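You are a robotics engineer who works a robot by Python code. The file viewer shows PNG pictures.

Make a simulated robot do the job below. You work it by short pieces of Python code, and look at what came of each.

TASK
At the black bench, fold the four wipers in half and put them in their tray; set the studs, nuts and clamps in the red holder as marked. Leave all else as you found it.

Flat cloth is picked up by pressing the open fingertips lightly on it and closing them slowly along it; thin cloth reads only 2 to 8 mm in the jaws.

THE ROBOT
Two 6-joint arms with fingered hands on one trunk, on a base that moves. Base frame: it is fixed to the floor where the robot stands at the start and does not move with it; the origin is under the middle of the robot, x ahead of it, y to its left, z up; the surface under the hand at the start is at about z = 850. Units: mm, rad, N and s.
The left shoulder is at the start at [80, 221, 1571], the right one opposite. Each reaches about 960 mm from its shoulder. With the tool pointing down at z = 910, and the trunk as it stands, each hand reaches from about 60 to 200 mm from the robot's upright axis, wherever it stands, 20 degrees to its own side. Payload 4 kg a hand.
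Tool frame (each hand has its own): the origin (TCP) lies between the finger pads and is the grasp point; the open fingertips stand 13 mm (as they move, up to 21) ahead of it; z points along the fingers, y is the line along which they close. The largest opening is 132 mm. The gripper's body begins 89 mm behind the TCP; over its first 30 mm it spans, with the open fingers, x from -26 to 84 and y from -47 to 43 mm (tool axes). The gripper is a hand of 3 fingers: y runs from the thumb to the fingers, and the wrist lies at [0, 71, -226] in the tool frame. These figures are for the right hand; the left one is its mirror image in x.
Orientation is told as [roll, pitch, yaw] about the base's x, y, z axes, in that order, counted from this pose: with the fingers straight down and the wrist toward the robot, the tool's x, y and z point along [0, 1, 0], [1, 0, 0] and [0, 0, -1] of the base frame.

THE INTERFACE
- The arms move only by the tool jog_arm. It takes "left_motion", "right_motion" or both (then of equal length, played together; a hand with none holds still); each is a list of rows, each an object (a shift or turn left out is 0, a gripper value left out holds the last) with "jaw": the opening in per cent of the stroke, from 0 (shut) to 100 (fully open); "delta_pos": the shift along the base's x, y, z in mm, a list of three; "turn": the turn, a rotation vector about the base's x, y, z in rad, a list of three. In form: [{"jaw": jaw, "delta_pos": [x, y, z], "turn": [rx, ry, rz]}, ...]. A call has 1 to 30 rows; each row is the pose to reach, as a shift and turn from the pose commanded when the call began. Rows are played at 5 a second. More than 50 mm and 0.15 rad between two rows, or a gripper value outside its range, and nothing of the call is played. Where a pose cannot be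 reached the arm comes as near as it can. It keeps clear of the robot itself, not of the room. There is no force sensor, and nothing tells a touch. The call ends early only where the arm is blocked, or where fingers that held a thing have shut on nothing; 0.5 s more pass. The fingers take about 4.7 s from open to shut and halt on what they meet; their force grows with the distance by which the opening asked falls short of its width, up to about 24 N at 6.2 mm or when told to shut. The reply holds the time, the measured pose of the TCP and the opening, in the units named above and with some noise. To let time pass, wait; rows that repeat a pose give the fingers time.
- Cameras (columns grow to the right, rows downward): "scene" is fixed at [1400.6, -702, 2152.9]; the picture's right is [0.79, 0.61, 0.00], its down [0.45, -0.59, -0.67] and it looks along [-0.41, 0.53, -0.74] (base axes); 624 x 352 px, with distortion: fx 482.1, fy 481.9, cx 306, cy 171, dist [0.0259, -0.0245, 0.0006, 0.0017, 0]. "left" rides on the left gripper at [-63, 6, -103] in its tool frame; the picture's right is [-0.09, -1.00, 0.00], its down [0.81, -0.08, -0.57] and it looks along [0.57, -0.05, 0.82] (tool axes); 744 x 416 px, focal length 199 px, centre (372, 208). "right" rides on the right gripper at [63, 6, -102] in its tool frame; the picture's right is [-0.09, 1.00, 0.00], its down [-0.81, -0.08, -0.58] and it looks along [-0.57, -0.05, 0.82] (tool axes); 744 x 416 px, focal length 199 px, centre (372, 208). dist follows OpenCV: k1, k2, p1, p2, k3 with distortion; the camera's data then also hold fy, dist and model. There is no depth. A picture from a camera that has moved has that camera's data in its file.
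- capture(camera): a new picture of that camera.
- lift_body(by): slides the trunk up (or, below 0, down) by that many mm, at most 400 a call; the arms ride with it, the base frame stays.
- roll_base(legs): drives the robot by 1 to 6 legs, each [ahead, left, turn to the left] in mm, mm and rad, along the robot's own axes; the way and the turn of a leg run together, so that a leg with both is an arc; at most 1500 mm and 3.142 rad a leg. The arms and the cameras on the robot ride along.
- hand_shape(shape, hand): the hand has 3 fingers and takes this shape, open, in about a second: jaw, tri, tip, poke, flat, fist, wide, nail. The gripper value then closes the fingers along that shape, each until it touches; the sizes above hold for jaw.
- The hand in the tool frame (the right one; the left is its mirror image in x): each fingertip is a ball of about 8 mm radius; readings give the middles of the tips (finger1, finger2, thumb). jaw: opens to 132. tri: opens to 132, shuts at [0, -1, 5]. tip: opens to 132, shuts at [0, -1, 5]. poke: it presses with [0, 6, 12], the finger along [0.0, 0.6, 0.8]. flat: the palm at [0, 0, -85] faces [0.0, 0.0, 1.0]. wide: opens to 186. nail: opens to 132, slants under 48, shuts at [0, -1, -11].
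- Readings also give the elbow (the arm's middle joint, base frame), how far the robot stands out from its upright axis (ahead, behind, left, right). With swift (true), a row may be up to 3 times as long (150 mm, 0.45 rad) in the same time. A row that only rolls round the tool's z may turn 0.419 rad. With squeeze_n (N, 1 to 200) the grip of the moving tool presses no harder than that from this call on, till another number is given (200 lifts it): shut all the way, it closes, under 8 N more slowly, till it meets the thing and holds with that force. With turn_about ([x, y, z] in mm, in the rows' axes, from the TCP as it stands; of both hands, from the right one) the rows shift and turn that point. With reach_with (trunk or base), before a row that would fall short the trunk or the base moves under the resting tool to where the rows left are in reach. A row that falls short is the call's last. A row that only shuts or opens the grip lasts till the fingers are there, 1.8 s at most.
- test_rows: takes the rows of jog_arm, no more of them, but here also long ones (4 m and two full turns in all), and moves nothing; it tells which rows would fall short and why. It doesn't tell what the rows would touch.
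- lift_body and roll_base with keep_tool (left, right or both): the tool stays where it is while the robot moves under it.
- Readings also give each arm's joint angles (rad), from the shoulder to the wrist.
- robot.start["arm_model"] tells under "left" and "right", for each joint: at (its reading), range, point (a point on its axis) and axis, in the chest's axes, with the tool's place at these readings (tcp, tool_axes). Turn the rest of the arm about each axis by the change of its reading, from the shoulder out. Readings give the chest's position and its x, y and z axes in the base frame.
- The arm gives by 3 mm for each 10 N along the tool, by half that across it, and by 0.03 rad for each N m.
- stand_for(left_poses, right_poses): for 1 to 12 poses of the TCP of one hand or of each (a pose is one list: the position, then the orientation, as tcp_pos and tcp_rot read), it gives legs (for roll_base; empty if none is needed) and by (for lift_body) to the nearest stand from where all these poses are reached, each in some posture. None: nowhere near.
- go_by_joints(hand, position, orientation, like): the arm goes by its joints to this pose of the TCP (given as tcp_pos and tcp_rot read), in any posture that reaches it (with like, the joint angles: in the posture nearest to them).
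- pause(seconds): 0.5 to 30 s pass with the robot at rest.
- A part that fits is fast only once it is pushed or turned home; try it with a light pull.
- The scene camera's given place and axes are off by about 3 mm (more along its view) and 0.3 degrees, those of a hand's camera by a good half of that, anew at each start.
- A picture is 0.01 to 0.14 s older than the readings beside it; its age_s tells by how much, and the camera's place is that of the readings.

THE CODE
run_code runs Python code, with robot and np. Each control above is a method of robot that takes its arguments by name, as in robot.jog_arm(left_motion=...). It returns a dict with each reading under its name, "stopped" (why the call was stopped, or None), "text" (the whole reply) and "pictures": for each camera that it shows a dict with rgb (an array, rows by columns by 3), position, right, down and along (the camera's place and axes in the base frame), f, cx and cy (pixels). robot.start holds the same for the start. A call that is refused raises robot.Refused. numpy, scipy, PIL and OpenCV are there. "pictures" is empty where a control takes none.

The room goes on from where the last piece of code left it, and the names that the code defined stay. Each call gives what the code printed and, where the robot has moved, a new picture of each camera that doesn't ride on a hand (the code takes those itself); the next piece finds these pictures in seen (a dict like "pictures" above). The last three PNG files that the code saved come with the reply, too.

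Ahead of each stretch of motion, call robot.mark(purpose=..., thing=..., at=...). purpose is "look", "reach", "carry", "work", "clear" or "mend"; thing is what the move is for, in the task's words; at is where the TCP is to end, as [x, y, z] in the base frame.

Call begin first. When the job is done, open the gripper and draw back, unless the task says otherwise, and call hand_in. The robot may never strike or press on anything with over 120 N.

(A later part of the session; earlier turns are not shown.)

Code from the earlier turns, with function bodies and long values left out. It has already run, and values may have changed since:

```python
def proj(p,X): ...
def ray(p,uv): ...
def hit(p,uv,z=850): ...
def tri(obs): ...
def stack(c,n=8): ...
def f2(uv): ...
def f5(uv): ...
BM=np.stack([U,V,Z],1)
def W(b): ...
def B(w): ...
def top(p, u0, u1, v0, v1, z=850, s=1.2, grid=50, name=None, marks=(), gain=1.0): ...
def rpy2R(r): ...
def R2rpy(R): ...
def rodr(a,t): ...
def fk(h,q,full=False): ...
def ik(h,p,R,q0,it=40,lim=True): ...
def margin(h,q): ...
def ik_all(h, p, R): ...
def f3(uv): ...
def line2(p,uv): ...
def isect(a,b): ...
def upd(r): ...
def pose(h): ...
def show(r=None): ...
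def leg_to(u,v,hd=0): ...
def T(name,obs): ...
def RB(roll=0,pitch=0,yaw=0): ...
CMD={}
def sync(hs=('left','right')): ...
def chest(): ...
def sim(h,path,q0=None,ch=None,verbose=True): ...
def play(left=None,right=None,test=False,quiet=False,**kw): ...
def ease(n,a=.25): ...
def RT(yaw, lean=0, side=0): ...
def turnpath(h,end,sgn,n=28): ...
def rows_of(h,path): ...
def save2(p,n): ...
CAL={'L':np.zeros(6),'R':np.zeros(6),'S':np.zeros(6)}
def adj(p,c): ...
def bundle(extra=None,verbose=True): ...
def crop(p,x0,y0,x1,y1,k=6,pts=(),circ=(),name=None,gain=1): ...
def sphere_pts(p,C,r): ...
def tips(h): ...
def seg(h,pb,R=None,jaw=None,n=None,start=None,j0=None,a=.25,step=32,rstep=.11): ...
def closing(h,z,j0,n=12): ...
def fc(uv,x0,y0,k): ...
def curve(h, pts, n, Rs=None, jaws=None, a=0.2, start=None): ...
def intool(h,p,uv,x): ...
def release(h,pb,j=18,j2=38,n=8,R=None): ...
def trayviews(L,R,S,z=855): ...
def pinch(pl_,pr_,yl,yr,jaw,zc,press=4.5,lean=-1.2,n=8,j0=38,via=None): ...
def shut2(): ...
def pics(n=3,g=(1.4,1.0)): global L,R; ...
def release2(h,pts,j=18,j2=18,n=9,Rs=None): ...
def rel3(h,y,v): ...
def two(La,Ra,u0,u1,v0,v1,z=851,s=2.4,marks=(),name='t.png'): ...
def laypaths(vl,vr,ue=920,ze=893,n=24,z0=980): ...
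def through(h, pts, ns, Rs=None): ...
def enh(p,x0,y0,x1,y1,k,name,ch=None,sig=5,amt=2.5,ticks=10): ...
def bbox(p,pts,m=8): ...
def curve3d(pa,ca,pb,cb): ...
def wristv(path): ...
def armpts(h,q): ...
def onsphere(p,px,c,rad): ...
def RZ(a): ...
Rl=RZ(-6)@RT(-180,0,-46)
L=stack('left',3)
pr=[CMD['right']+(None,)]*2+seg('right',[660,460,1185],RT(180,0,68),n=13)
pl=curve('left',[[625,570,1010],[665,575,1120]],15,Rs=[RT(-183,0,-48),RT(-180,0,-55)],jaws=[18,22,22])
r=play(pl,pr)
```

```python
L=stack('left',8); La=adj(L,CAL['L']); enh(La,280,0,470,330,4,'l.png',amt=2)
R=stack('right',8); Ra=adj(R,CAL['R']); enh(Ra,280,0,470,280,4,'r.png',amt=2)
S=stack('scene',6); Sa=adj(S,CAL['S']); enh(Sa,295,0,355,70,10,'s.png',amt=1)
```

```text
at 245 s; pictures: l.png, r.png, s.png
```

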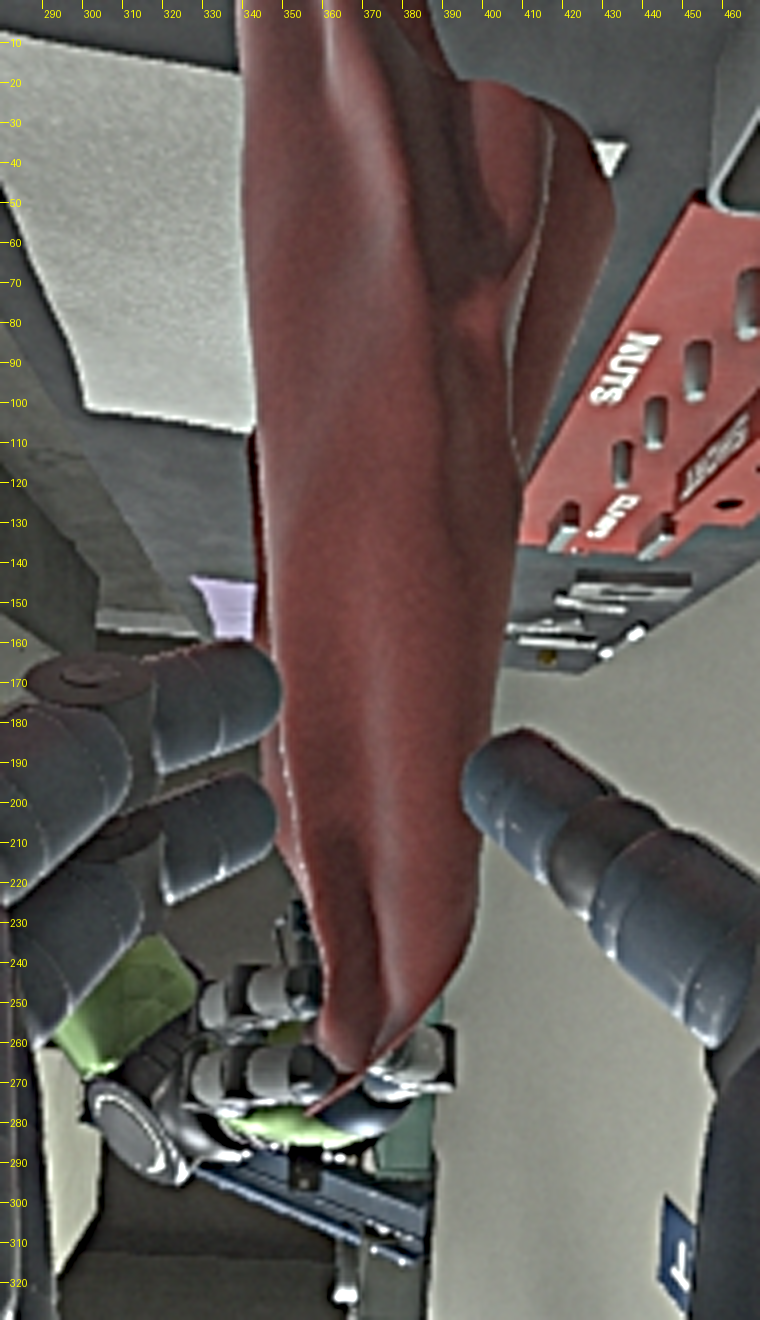

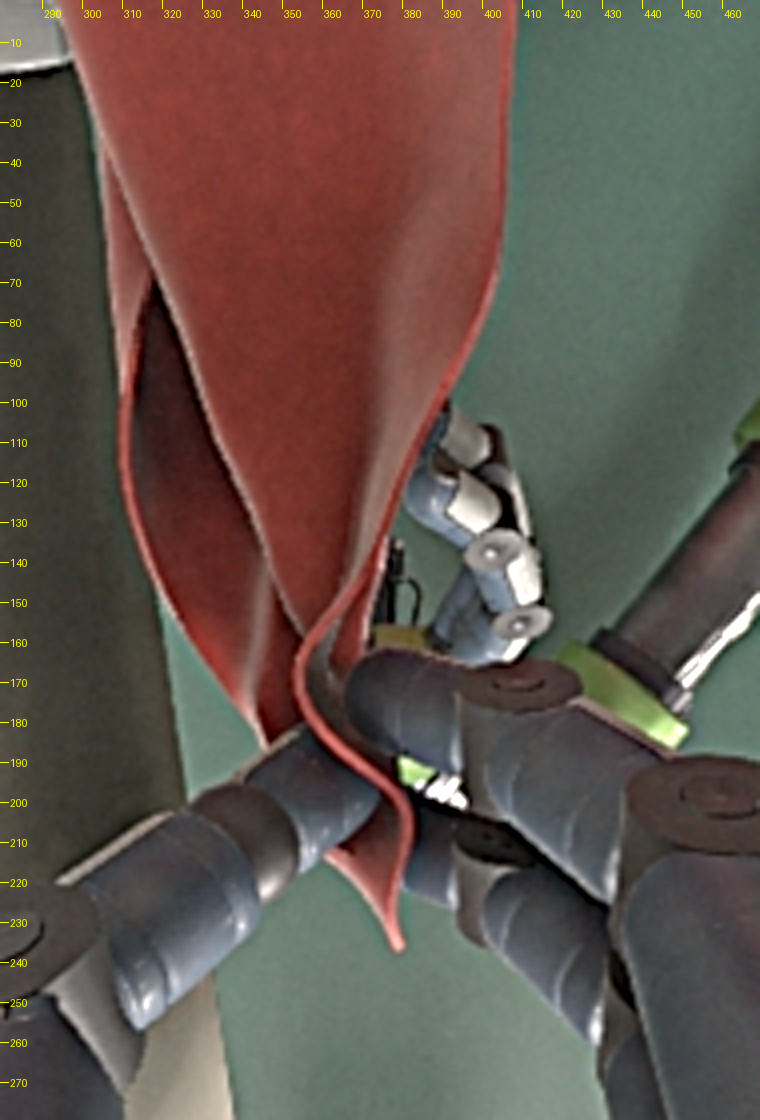

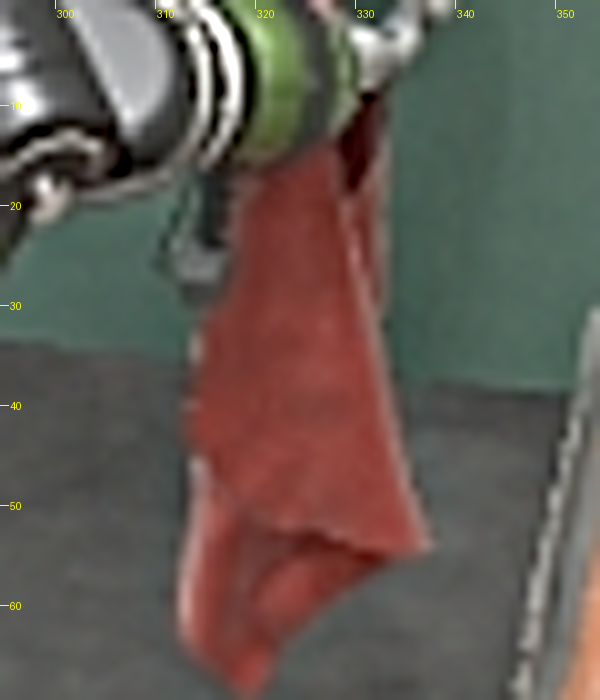

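```python
print(B(La['position']),B(Ra['position']),[B(x) for x in tips('right')])
T('C1',[(La,(355.5,278)),(Ra,(379,237))])
_=curve3d(Ra,[(362,214),(346,186),(335,172),(320,150),(312,125),(310,105),(313,85)],La,[(355.5,278),(372,265),(385,250),(396,237),(399,220),(400,200),(403,175),(408,140)])
for px in [(362,214),(346,186),(335,172),(320,150),(312,125),(310,105),(313,85)]:
    d=BM.T@ray(Ra,px); o=B(Ra['position']); print(px,[np.round(o+d*(v-o[1])/d[1]).tolist() for v in(470,485,500,515)])
```

```text
[ 657.7  694.4 1127. ] [ 653.6  341.9 1164.7] [array([ 656.4,  462.1, 1171.1]), array([ 658.5,  469.4, 1194.5]), array([ 668.8,  465.7, 1183.6])]
C1 [ 657.6  456.1 1209.3] [[0.0, 0.0], [0.1, -0.0]]
(362, 214) [ 667.9  465.9 1196.6] 0.7
(346, 186) [ 678.8  482.  1179.5] 0.3
(335, 172) [ 685.9  484.3 1169.2] 0.4
(320, 150) [ 696.2  490.3 1152.6] 0.5
(312, 125) [ 698.5  487.1 1136.2] 0.5
(310, 105) [ 698.1  488.  1123.2] 0.2
(313, 85) [ 696.6  497.2 1107.8] 0.4
(362, 214) [[668.0, 470.0, 1198.0], [670.0, 485.0, 1202.0], [672.0, 500.0, 1205.0], [673.0, 515.0, 1209.0]]
(346, 186) [[677.0, 470.0, 1178.0], [679.0, 485.0, 1180.0], [682.0, 500.0, 1181.0], [685.0, 515.0, 1183.0]]
(335, 172) [[683.0, 470.0, 1169.0], [686.0, 485.0, 1169.0], [690.0, 500.0, 1170.0], [693.0, 515.0, 1170.0]]
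(320, 150) [[690.0, 470.0, 1154.0], [695.0, 485.0, 1153.0], [699.0, 500.0, 1152.0], [703.0, 515.0, 1151.0]]
(312, 125) [[693.0, 470.0, 1139.0], [698.0, 485.0, 1136.0], [702.0, 500.0, 1133.0], [707.0, 515.0, 1131.0]]
(310, 105) [[693.0, 470.0, 1128.0], [697.0, 485.0, 1124.0], [702.0, 500.0, 1120.0], [706.0, 515.0, 1115.0]]
(313, 85) [[689.0, 470.0, 1118.0], [693.0, 485.0, 1112.0], [697.0, 500.0, 1107.0], [702.0, 515.0, 1101.0]]
at 245 s; pictures: none, as the robot has not moved
```

```python
import io,contextlib
def okpose(h,pb,R_,n=14):
    qs,e=sim(h,seg(h,pb,R_,n=n),verbose=False); return e,np.array([margin(h,q) for q in qs[-1:]]).min(),qs[-1]
for P_ in([600,480,1185],[640,480,1185],[600,520,1185]):
    for psi in(45,55):
        e,m,q=okpose('right',P_,RZ(psi)@RT(180,0,68)); print('R',P_,psi,round(e,3),round(m,2),q.round(2))
for P_ in([590,520,1150],[630,520,1150]):
    for psi in(20,30,40):
        for tau in(55,70):
            e,m,q=okpose('left',P_,RZ(-psi)@RT(-180,0,-tau)); print('L',P_,psi,tau,round(e,3),round(m,2),q.round(2))
```

```text
R [600, 480, 1185] 45 0.0 0.21 [-0.   0.4  1.9  1.4 -1.8 -2.6]
R [600, 480, 1185] 55 0.0 0.12 [-0.1  0.5  1.8  1.4 -1.9 -2.7]
R [640, 480, 1185] 45 0.0 0.22 [-0.   0.5  1.8  1.4 -1.8 -2.7]
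R [640, 480, 1185] 55 0.0 0.13 [-0.1  0.6  1.7  1.4 -1.9 -2.8]
R [600, 520, 1185] 45 0.0 0.27 [-0.1  0.4  1.9  1.3 -1.7 -2.6]
R [600, 520, 1185] 55 0.0 0.18 [-0.1  0.5  1.8  1.4 -1.8 -2.7]
L [590, 520, 1150] 20 55 0.0 0.23 [ 0.   0.2  2.3  1.  -1.7 -2.6]
L [590, 520, 1150] 20 70 0.0 0.32 [ 0.1  0.1  2.2  1.2 -1.6 -2.6]
L [590, 520, 1150] 30 55 0.0 0.24 [ 0.   0.2  2.2  1.1 -1.8 -2.6]
L [590, 520, 1150] 30 70 0.0 0.36 [ 0.1  0.2  2.1  1.3 -1.6 -2.6]
L [590, 520, 1150] 40 55 0.0 0.17 [-0.   0.3  2.1  1.2 -1.8 -2.7]
L [590, 520, 1150] 40 70 0.0 0.27 [ 0.   0.3  2.   1.4 -1.7 -2.7]
L [630, 520, 1150] 20 55 0.0 0.33 [ 0.   0.2  2.2  1.  -1.7 -2.6]
L [630, 520, 1150] 20 70 0.0 0.41 [ 0.1  0.2  2.1  1.2 -1.5 -2.6]
L [630, 520, 1150] 30 55 0.0 0.26 [ 0.   0.3  2.1  1.1 -1.7 -2.7]
L [630, 520, 1150] 30 70 0.0 0.34 [ 0.1  0.3  2.   1.3 -1.6 -2.7]
L [630, 520, 1150] 40 55 0.0 0.19 [-0.   0.4  2.   1.2 -1.8 -2.8]
L [630, 520, 1150] 40 70 0.0 0.27 [ 0.   0.3  1.9  1.4 -1.7 -2.7]
at 245 s; pictures: none, as the robot has not moved
```

```python
Rl=RZ(-45)@RT(-180,0,-68)
pr=seg('right',[620,480,1185],RZ(35)@RT(180,0,68),n=9)
pl=curve('left',[[664,578,1135],[648,558,1146]],9,Rs=[RZ(-22)@RT(-180,0,-62),Rl],jaws=[22,18,17])
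sim('right',pr);sim('left',pl);wristv(pl)
r=play(pl,pr); print(r['right_fingertips'])
pics(1)
```

```text
right err 0.0000 maxstep 0.07 margins [1.8, 1.32, 0.27, 1.58, 0.3, 0.4] end [0.0, 0.36, 2.01, 1.29, -1.7, -2.6] min|j6| 1.44
left err 0.0001 maxstep 0.14 margins [1.68, 1.31, 0.33, 1.46, 0.17, 0.17] end [0.09, 0.44, 1.74, 1.4, -1.84, -2.83] min|j6| 1.55
wrist v max 790 u max 746
t 247.4 stopped None
  left [ 647.5  556.6 1146.1] rpy [ 67.8  -0.1 135.1] open 21.1 q [0.09, 0.43, 1.77, 1.4, -1.84, -2.81]
  right [ 620.   480.  1185.5] rpy [ -68.    -0.2 -145.1] open 0.0 q [0.01, 0.35, 2.03, 1.29, -1.71, -2.59]
  base [173.8 494.6] hd -0.58 chest [ 177.   496.  1388.6]
[[12.6, 4.0, 6.9], [-11.8, 1.9, 4.9], [-0.3, -8.4, 5.6]]
at 248 s; pictures: scene, l.png, r.png
```

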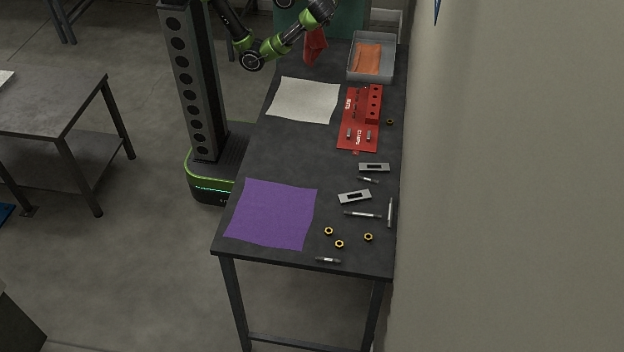

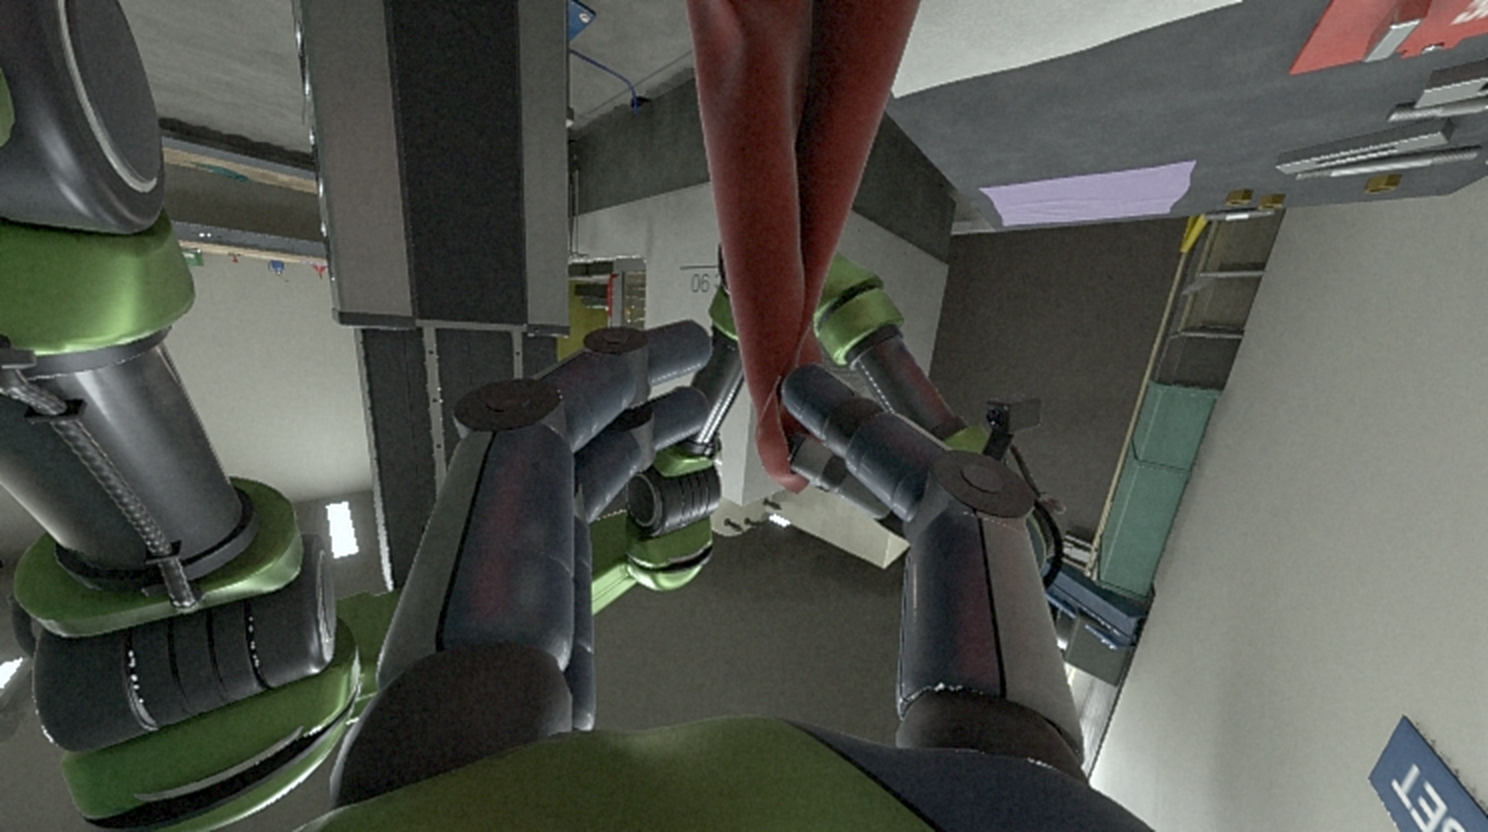

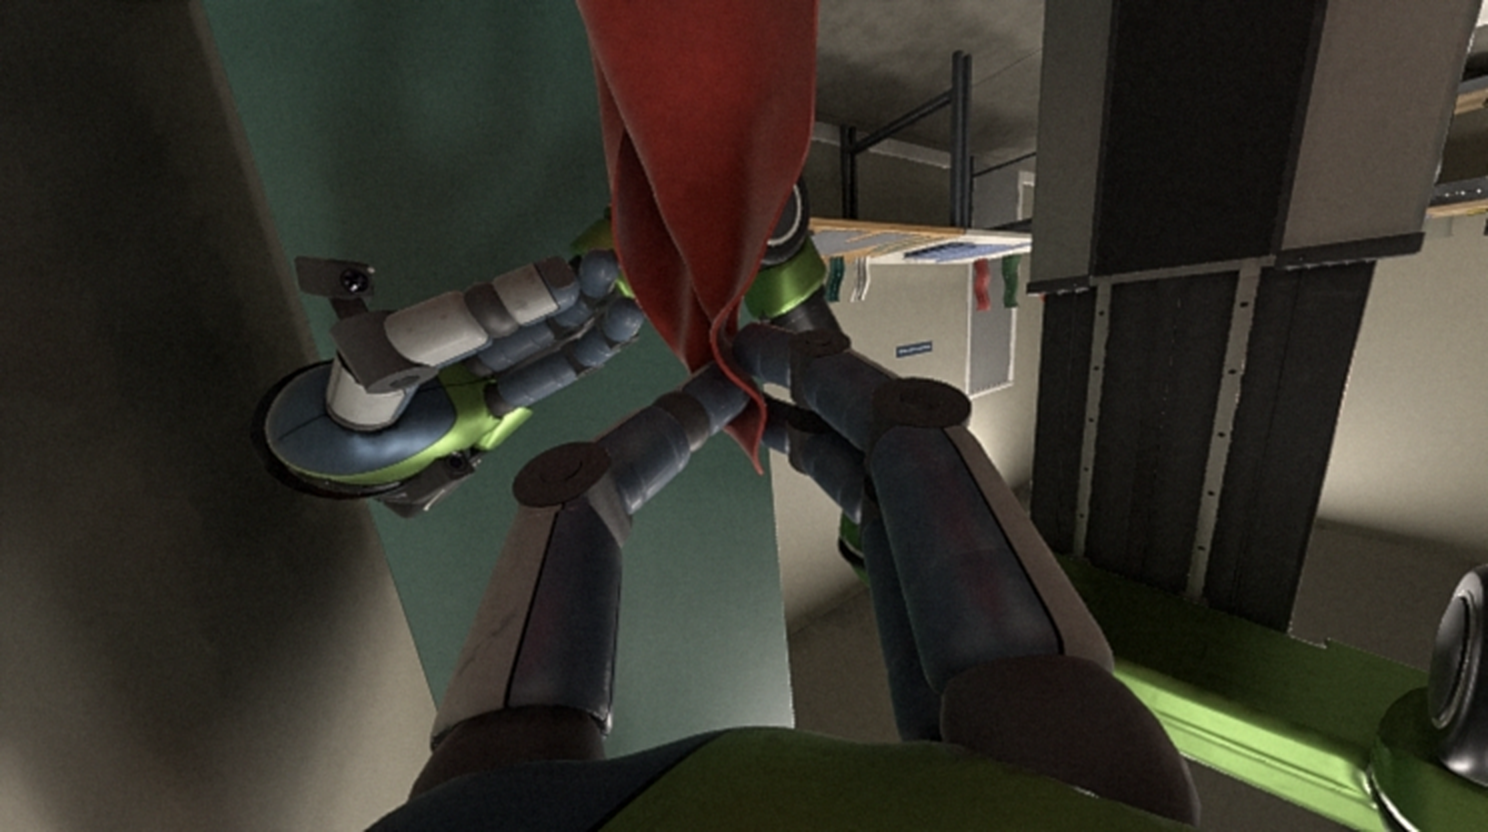

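```python
L=stack('left',8); La=adj(L,CAL['L']); enh(La,290,20,490,330,4,'l.png',amt=2)
R=stack('right',8); Ra=adj(R,CAL['R']); enh(Ra,240,0,440,280,4,'r.png',amt=2)
```

```text
at 248 s; pictures: l.png, r.png
```

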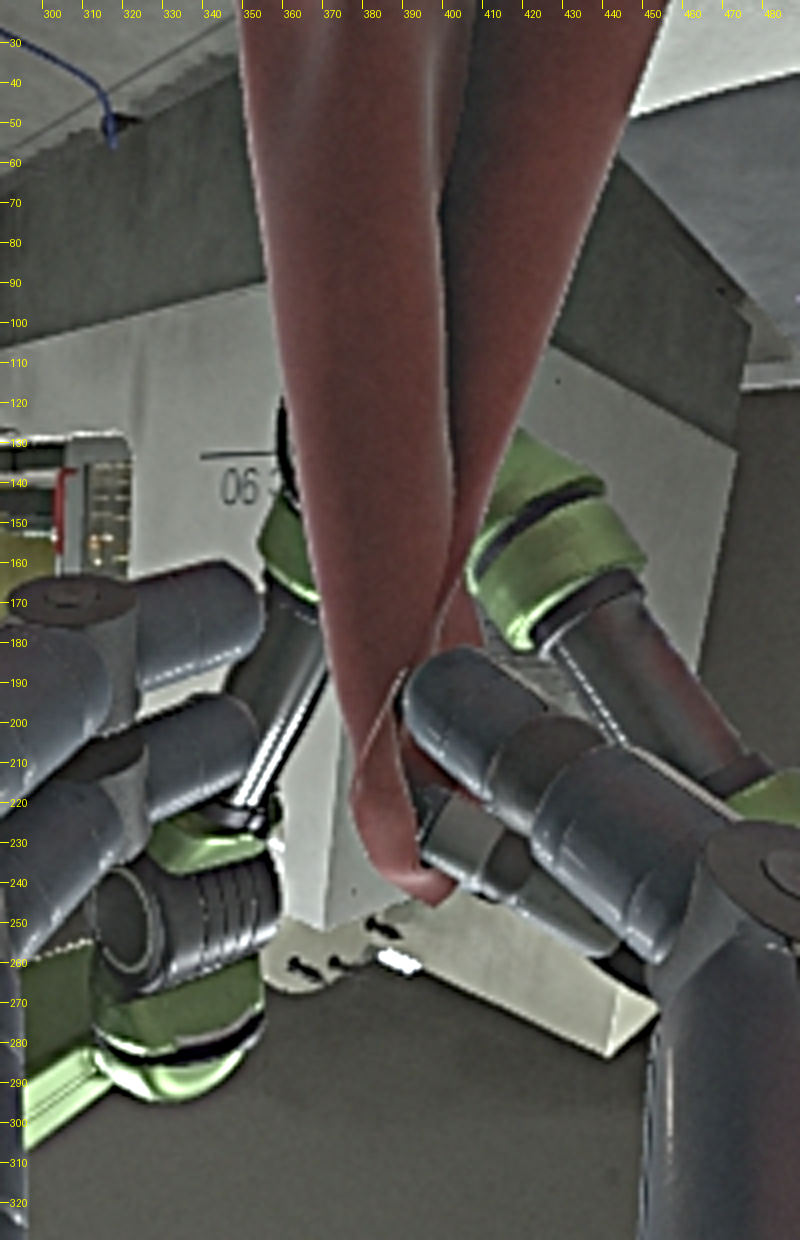

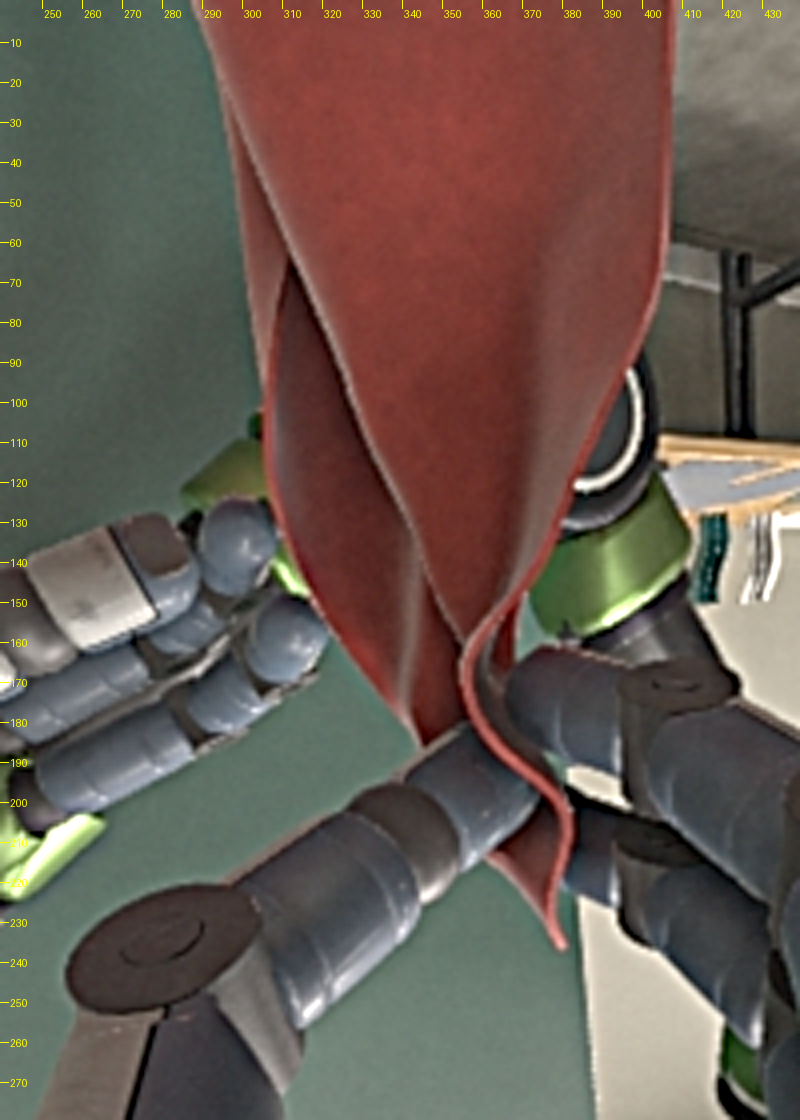

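```python
Rl_=Rl; P0=B(CMD['left'][0]); 
E=curve3d(Ra,[(362,214),(345,186),(333,171),(318,150),(308,128),(306,105),(308,85),(311,68)],La,[(398,246),(384,239),(378,220),(384,202),(390,188),(398,175),(402,160),(403,145),(400,110),(399,75),(405,40)])
print('tool',[np.round((BM.T@Rl).T@(e-P0)).tolist() for e in E])
F_=curve3d(Ra,[(343,135),(330,105),(318,78)],La,[(388,205),(398,178),(407,160),(415,135),(428,105),(446,55)])
print('tool',[np.round((BM.T@Rl).T@(e-P0)).tolist() for e in F_])
Sx=curve3d(Ra,[(341,170),(343,145)],La,[(380,222),(376,200),(370,178),(366,155),(360,115)])
print('tool',[np.round((BM.T@Rl).T@(e-P0)).tolist() for e in Sx])
```

```text
(362, 214) [ 619.8  495.6 1198.4] 0.1
(345, 186) [ 621.7  513.6 1179.8] 0.0
(333, 171) [ 626.1  522.1 1168.3] 0.2
(318, 150) [ 633.7  526.4 1152.4] 0.0
(308, 128) [ 639.1  524.7 1137.5] 0.5
(306, 105) [ 639.7  519.3 1124.2] 0.9
(308, 85) [ 637.5  516.1 1113.3] 1.0
(311, 68) [ 634.6  514.2 1104.3] 0.1
tool [[73.0, -24.0, 40.0], [50.0, -13.0, 34.0], [36.0, -10.0, 30.0], [18.0, -12.0, 28.0], [3.0, -17.0, 31.0], [-8.0, -22.0, 39.0], [-16.0, -22.0, 47.0], [-24.0, -22.0, 53.0]]
(343, 135) [ 623.9  502.4 1145.7] 0.2
(330, 105) [ 630.1  502.6 1128.5] 0.7
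(318, 78) [ 635.4  502.9 1114. ] 0.5
tool [[21.0, -22.0, 52.0], [3.0, -27.0, 55.0], [-12.0, -30.0, 56.0]]
(341, 170) [ 621.7  517.3 1168.1] 0.0
(343, 145) [ 616.5  519.9 1150.2] 0.0
tool [[38.0, -10.0, 36.0], [22.0, -5.0, 44.0]]
at 248 s; pictures: none, as the robot has not moved
```

```python
Mb=BM.T@Rl
def tl(x,y,z): return P0+Mb@np.array([x,y,z])
pl=curve('left',[tl(16,-7,14),tl(20,-7,41)],5,Rs=[Rl]*2,jaws=[17]*3)
r=play(pl,quiet=True)
r=play([CMD['left']+(0,)]*2,squeeze_n=2); print(r['left_fingertips'])
L=stack('left',3); La=adj(L,CAL['L']); enh(La,290,20,490,330,3,'l.png',amt=1)
R=stack('right',3); Ra=adj(R,CAL['R']); enh(Ra,240,0,440,280,4,'r.png',amt=1)
```

```text
t 251.3 stopped None
  left [ 620.6  519.9 1149.2] rpy [ 67.8  -0.2 135.1] open 0.0 q [0.01, 0.36, 1.88, 1.37, -1.79, -2.75]
  right [ 620.3  480.  1185.4] rpy [ -68.1   -0.2 -145.2] open 0.0 q [0.01, 0.35, 2.03, 1.29, -1.71, -2.59]
  base [173.8 494.6] hd -0.58 chest [ 177.   495.9 1388.6]
[[-12.1, 5.1, 6.2], [12.2, 5.7, 6.4], [-0.3, -7.0, 4.9]]
at 254 s; pictures: scene, l.png, r.png
```

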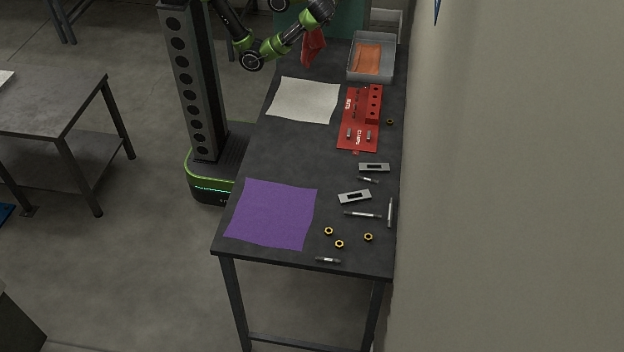

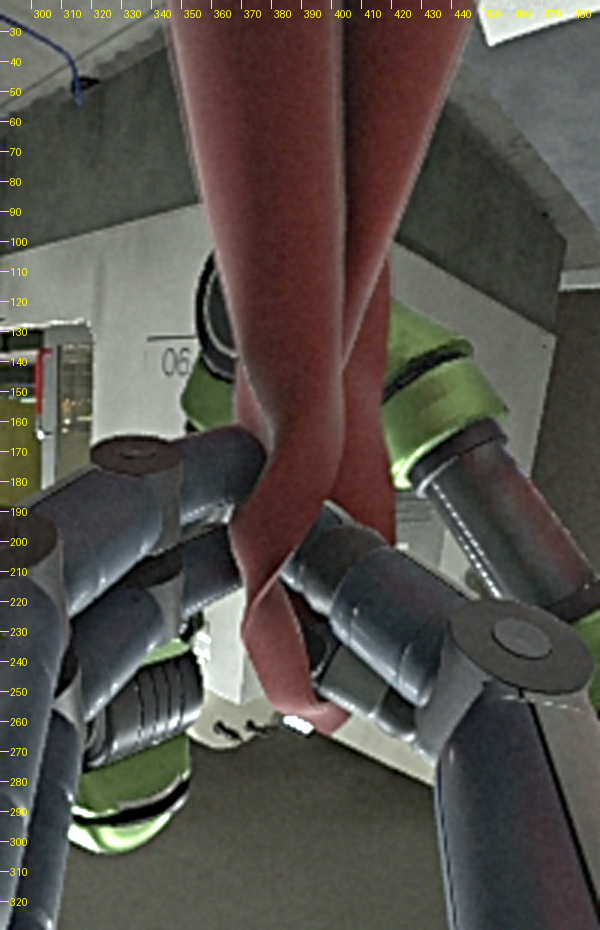

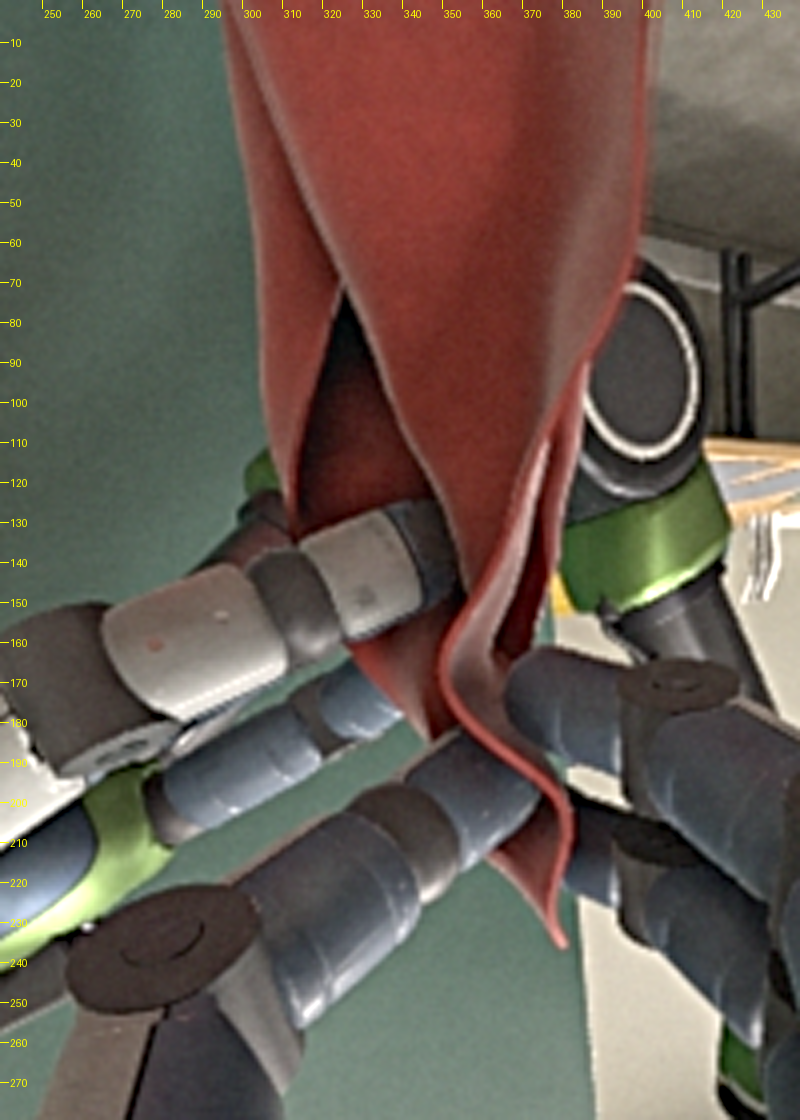

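```python
robot.mark(purpose='mend',thing='pink wiper',at=W([622,580,975]).tolist())
pl=seg('left',[621,537,1104],RZ(-32)@RT(-180,0,-66),n=6)
sim('left',pl)
r=play(pl); print(r['left_fingertips'],r['right_fingertips'])
L=stack('left',2); La=adj(L,CAL['L']); enh(La,290,0,490,330,3,'l.png',amt=1)
R=stack('right',2); Ra=adj(R,CAL['R']); enh(Ra,240,0,440,280,4,'r.png',amt=1)
```

```text
left err 0.0000 maxstep 0.03 margins [1.78, 1.36, 0.6, 1.5, 0.23, 0.19] end [0.09, 0.21, 1.97, 1.25, -1.67, -2.81] min|j6| 1.67
t 255.3 stopped None
  left [ 620.3  534.4 1107.3] rpy [ 66.    0.1 147.9] open 0.0 q [0.08, 0.21, 1.99, 1.25, -1.67, -2.79]
  right [ 619.4  482.  1182.3] rpy [ -67.8   -0.4 -145.2] open 0.0 q [0.0, 0.35, 2.03, 1.28, -1.7, -2.59]
  base [173.8 494.6] hd -0.64 chest [ 176.6  496.  1388.6]
[[-12.1, 5.1, 6.2], [11.7, 3.8, 5.7], [0.2, -8.3, 6.0]] [[12.6, 4.0, 6.9], [-12.2, 2.5, 5.5], [-0.3, -8.4, 5.6]]
at 257 s; pictures: scene, l.png, r.png
```

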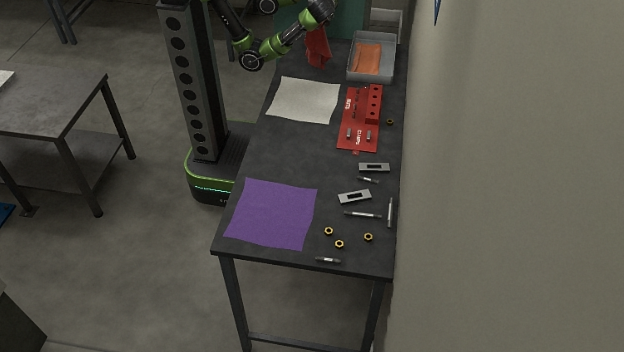

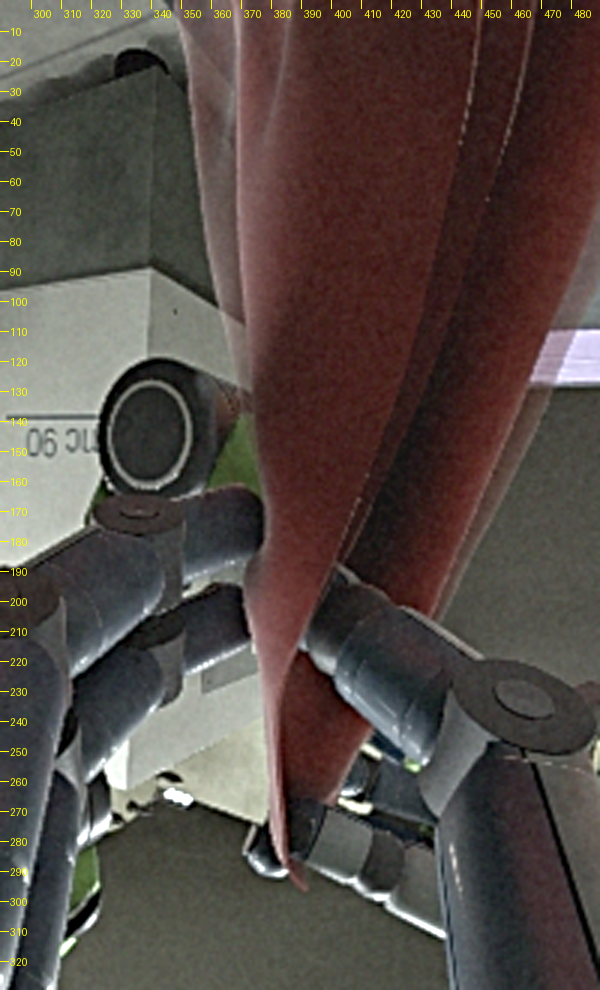

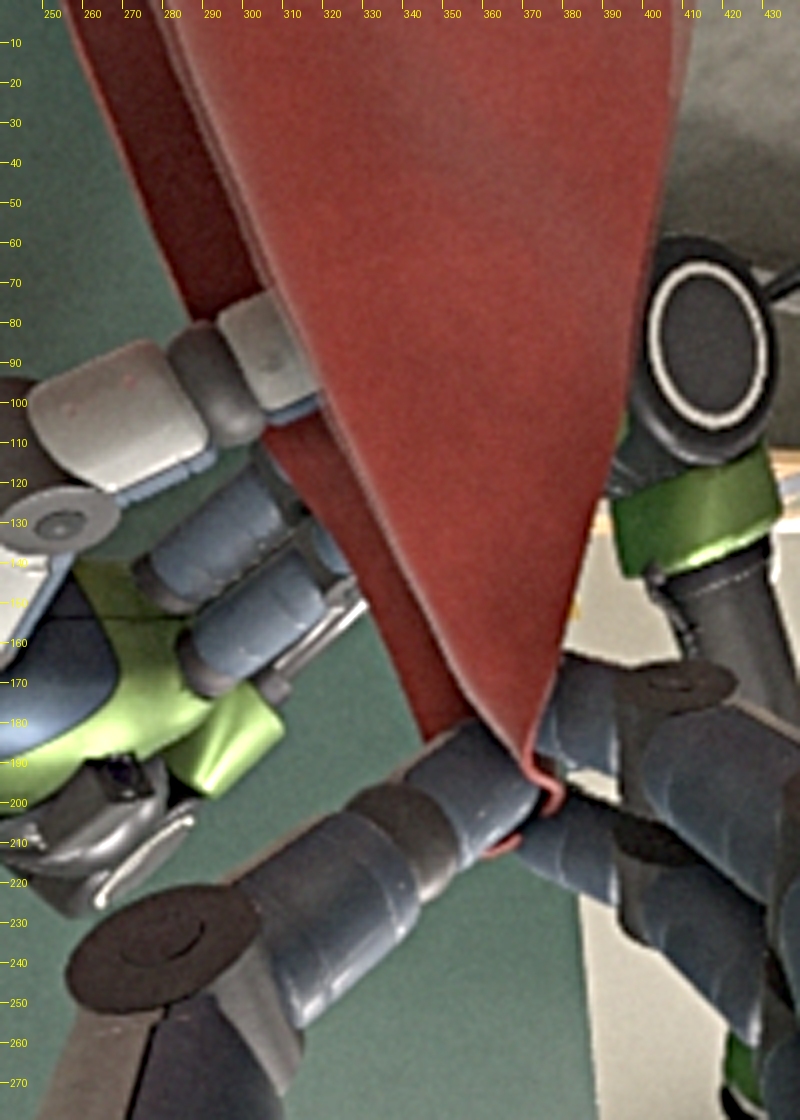

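```python
pl=seg('left',[618,514,1106],RZ(-32)@RT(-180,0,-66),n=4)
pl+=[(pl[-1][0],pl[-1][1],4)]
r=play(pl); print(r['left_fingertips'],r['right_fingertips'])
L=stack('left',2); La=adj(L,CAL['L']); enh(La,290,0,490,330,3,'l.png',amt=1)
R=stack('right',2); Ra=adj(R,CAL['R']); enh(Ra,240,0,440,280,4,'r.png',amt=1)
```

```text
t 259.5 stopped None
  left [ 618.   513.5 1105.9] rpy [ 65.9   0.  148. ] open 7.1 q [0.03, 0.2, 2.0, 1.22, -1.63, -2.78]
  right [ 620.   480.2 1185.8] rpy [ -68.1   -0.2 -145.2] open 0.0 q [0.01, 0.35, 2.03, 1.29, -1.71, -2.58]
  base [173.8 494.6] hd -0.58 chest [ 176.7  495.9 1388.6]
[[-12.7, 10.8, 4.9], [11.8, 10.6, 4.9], [0.9, -11.7, 3.6]] [[12.6, 4.0, 6.9], [-12.2, 2.5, 5.5], [-0.3, -8.4, 5.6]]
at 261 s; pictures: scene, l.png, r.png
```

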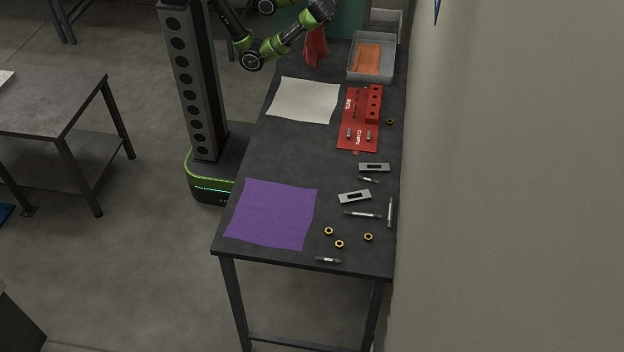

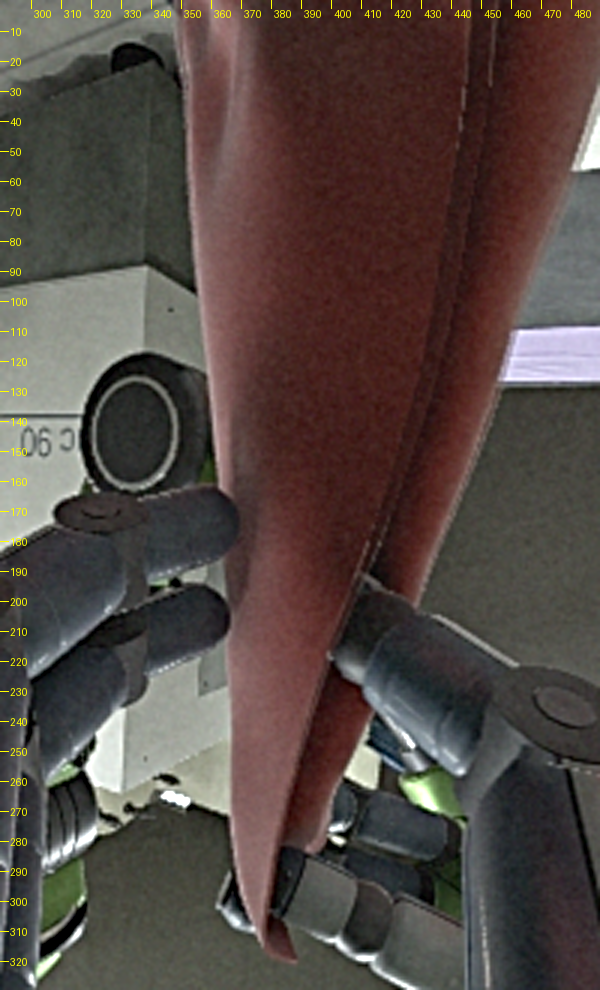

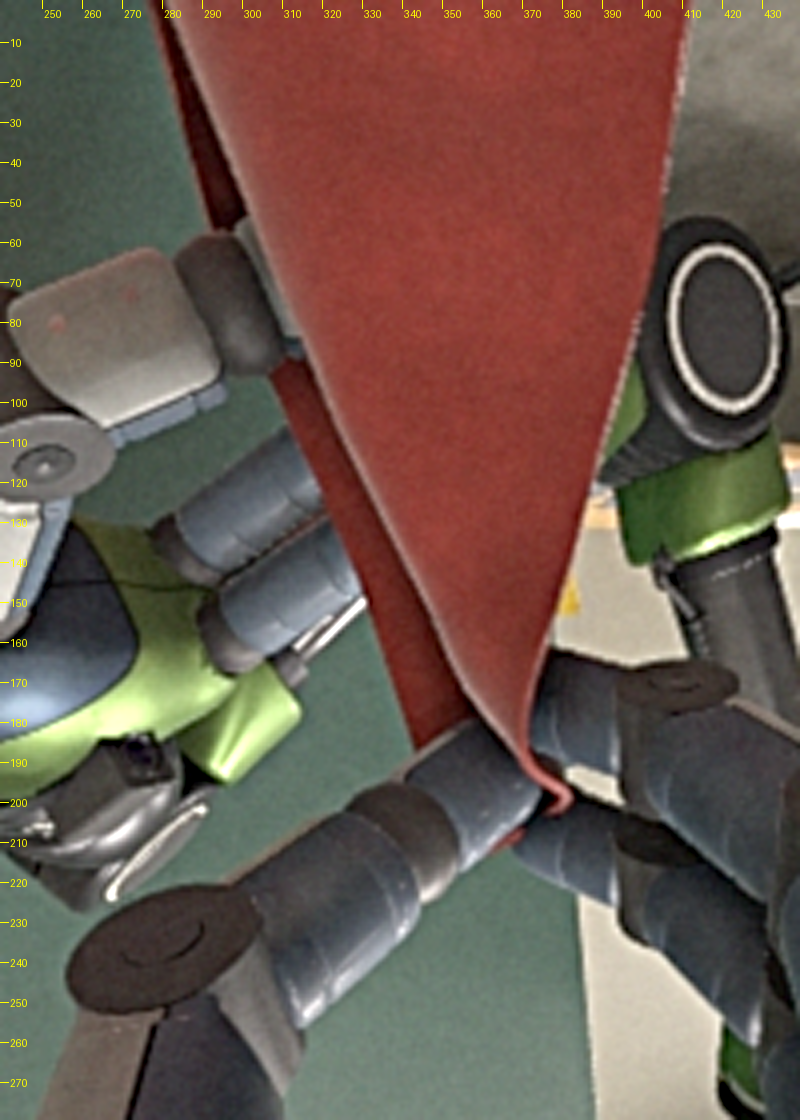

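```python
pl=seg('left',[619,519,1031],RZ(-20)@RT(-180,0,-62),n=8)
sim('left',pl)
r=play(pl); print(r['left_fingertips'],r['right_fingertips'])
L=stack('left',1); La=adj(L,CAL['L']); enh(La,270,0,510,360,3,'l.png',amt=1)
R=stack('right',1); Ra=adj(R,CAL['R']); enh(Ra,240,0,440,280,3,'r.png',amt=1)
```

```text
left err 0.0000 maxstep 0.03 margins [1.82, 1.17, 0.54, 1.65, 0.39, 0.11] end [0.05, 0.02, 2.02, 1.07, -1.43, -2.89] min|j6| 1.43
t 263.7 stopped None
  left [ 618.9  518.2 1030.4] rpy [ 61.7   0.  159.9] open 6.5 q [0.04, 0.01, 2.04, 1.07, -1.44, -2.89]
  right [ 620.   480.2 1185.6] rpy [ -68.1   -0.2 -145.2] open 0.0 q [0.01, 0.35, 2.03, 1.29, -1.71, -2.59]
  base [173.8 494.6] hd -0.58 chest [ 176.4  495.9 1388.6]
[[-12.7, 10.8, 4.9], [11.8, 10.6, 4.9], [-0.1, -11.0, 4.0]] [[12.6, 4.0, 6.9], [-12.0, 1.9, 4.8], [-0.3, -8.4, 5.6]]
at 265 s; pictures: scene, l.png, r.png
```

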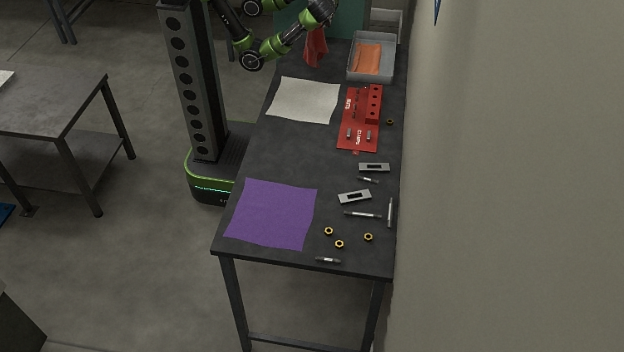

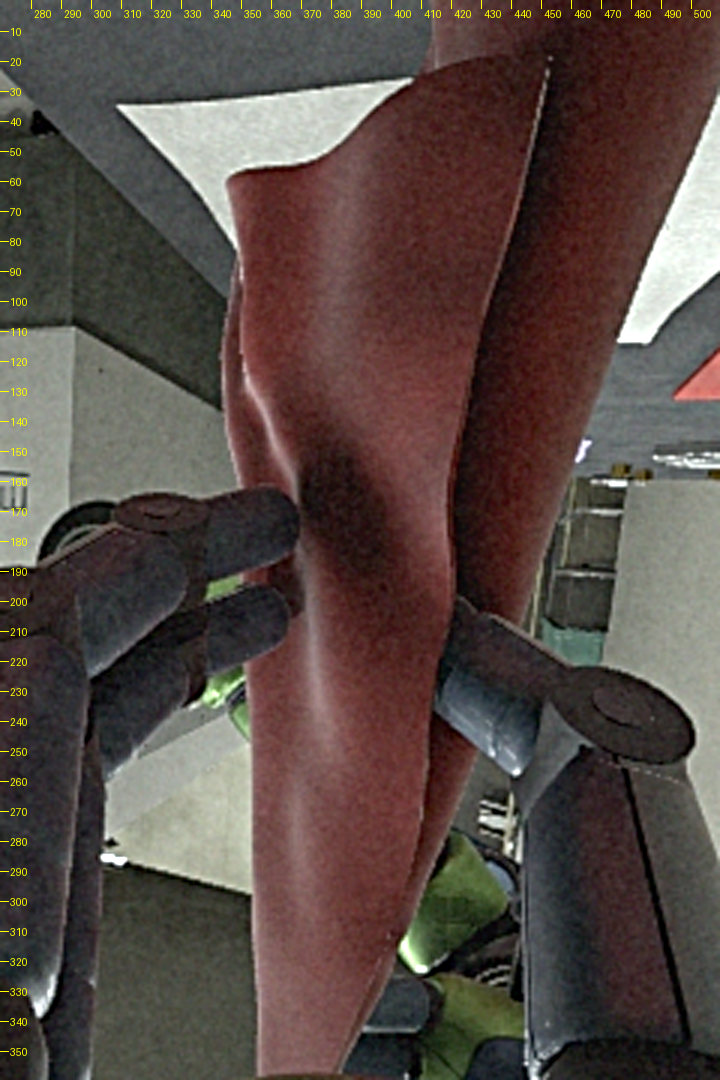

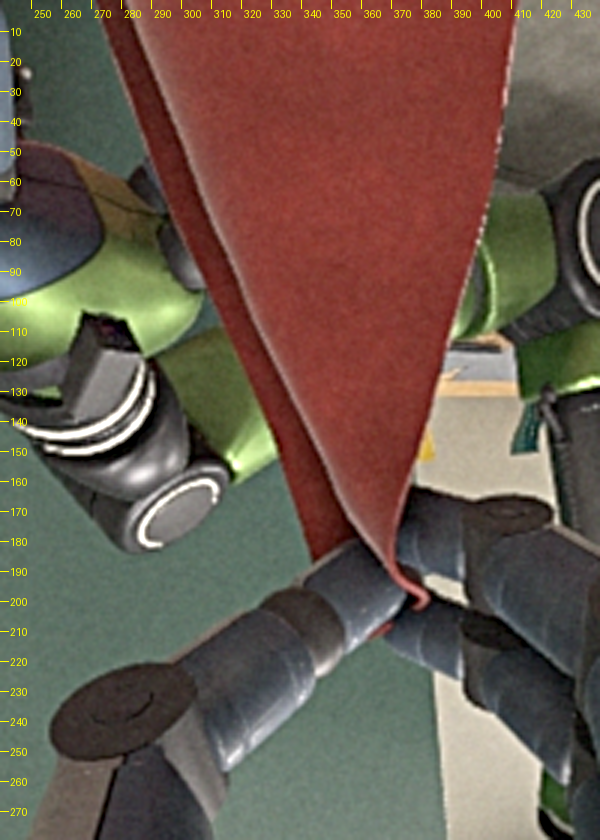

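```python
pl=seg('left',[622,540,972],RZ(-13)@RT(-180,0,-58),n=7)
sim('left',pl);wristv(pl)
r=play(pl); print(r['left_fingertips'],r['right_fingertips'])
L=stack('left',1); La=adj(L,CAL['L']); enh(La,270,40,510,360,3,'l.png',amt=1)
```

```text
left err 0.0000 maxstep 0.02 margins [1.78, 1.08, 0.55, 1.8, 0.58, 0.0] end [0.09, -0.08, 1.99, 1.0, -1.31, -3.0] min|j6| 1.31
wrist v max 743 u max 619
t 266.6 stopped None
  left [621.4 538.9 972.1] rpy [ 58.   -0.1 166.8] open 6.5 q [0.08, -0.09, 2.0, 1.0, -1.31, -3.0]
  right [ 619.7  480.3 1185.6] rpy [ -68.1   -0.2 -145.2] open 0.0 q [0.01, 0.35, 2.03, 1.29, -1.71, -2.59]
  base [173.8 494.6] hd -0.58 chest [ 176.   495.9 1388.6]
[[-12.7, 10.8, 4.9], [11.8, 10.6, 4.9], [-0.1, -11.0, 4.0]] [[12.6, 4.0, 6.9], [-12.0, 1.9, 4.8], [-0.3, -8.4, 5.6]]
at 267 s; pictures: scene, l.png
```

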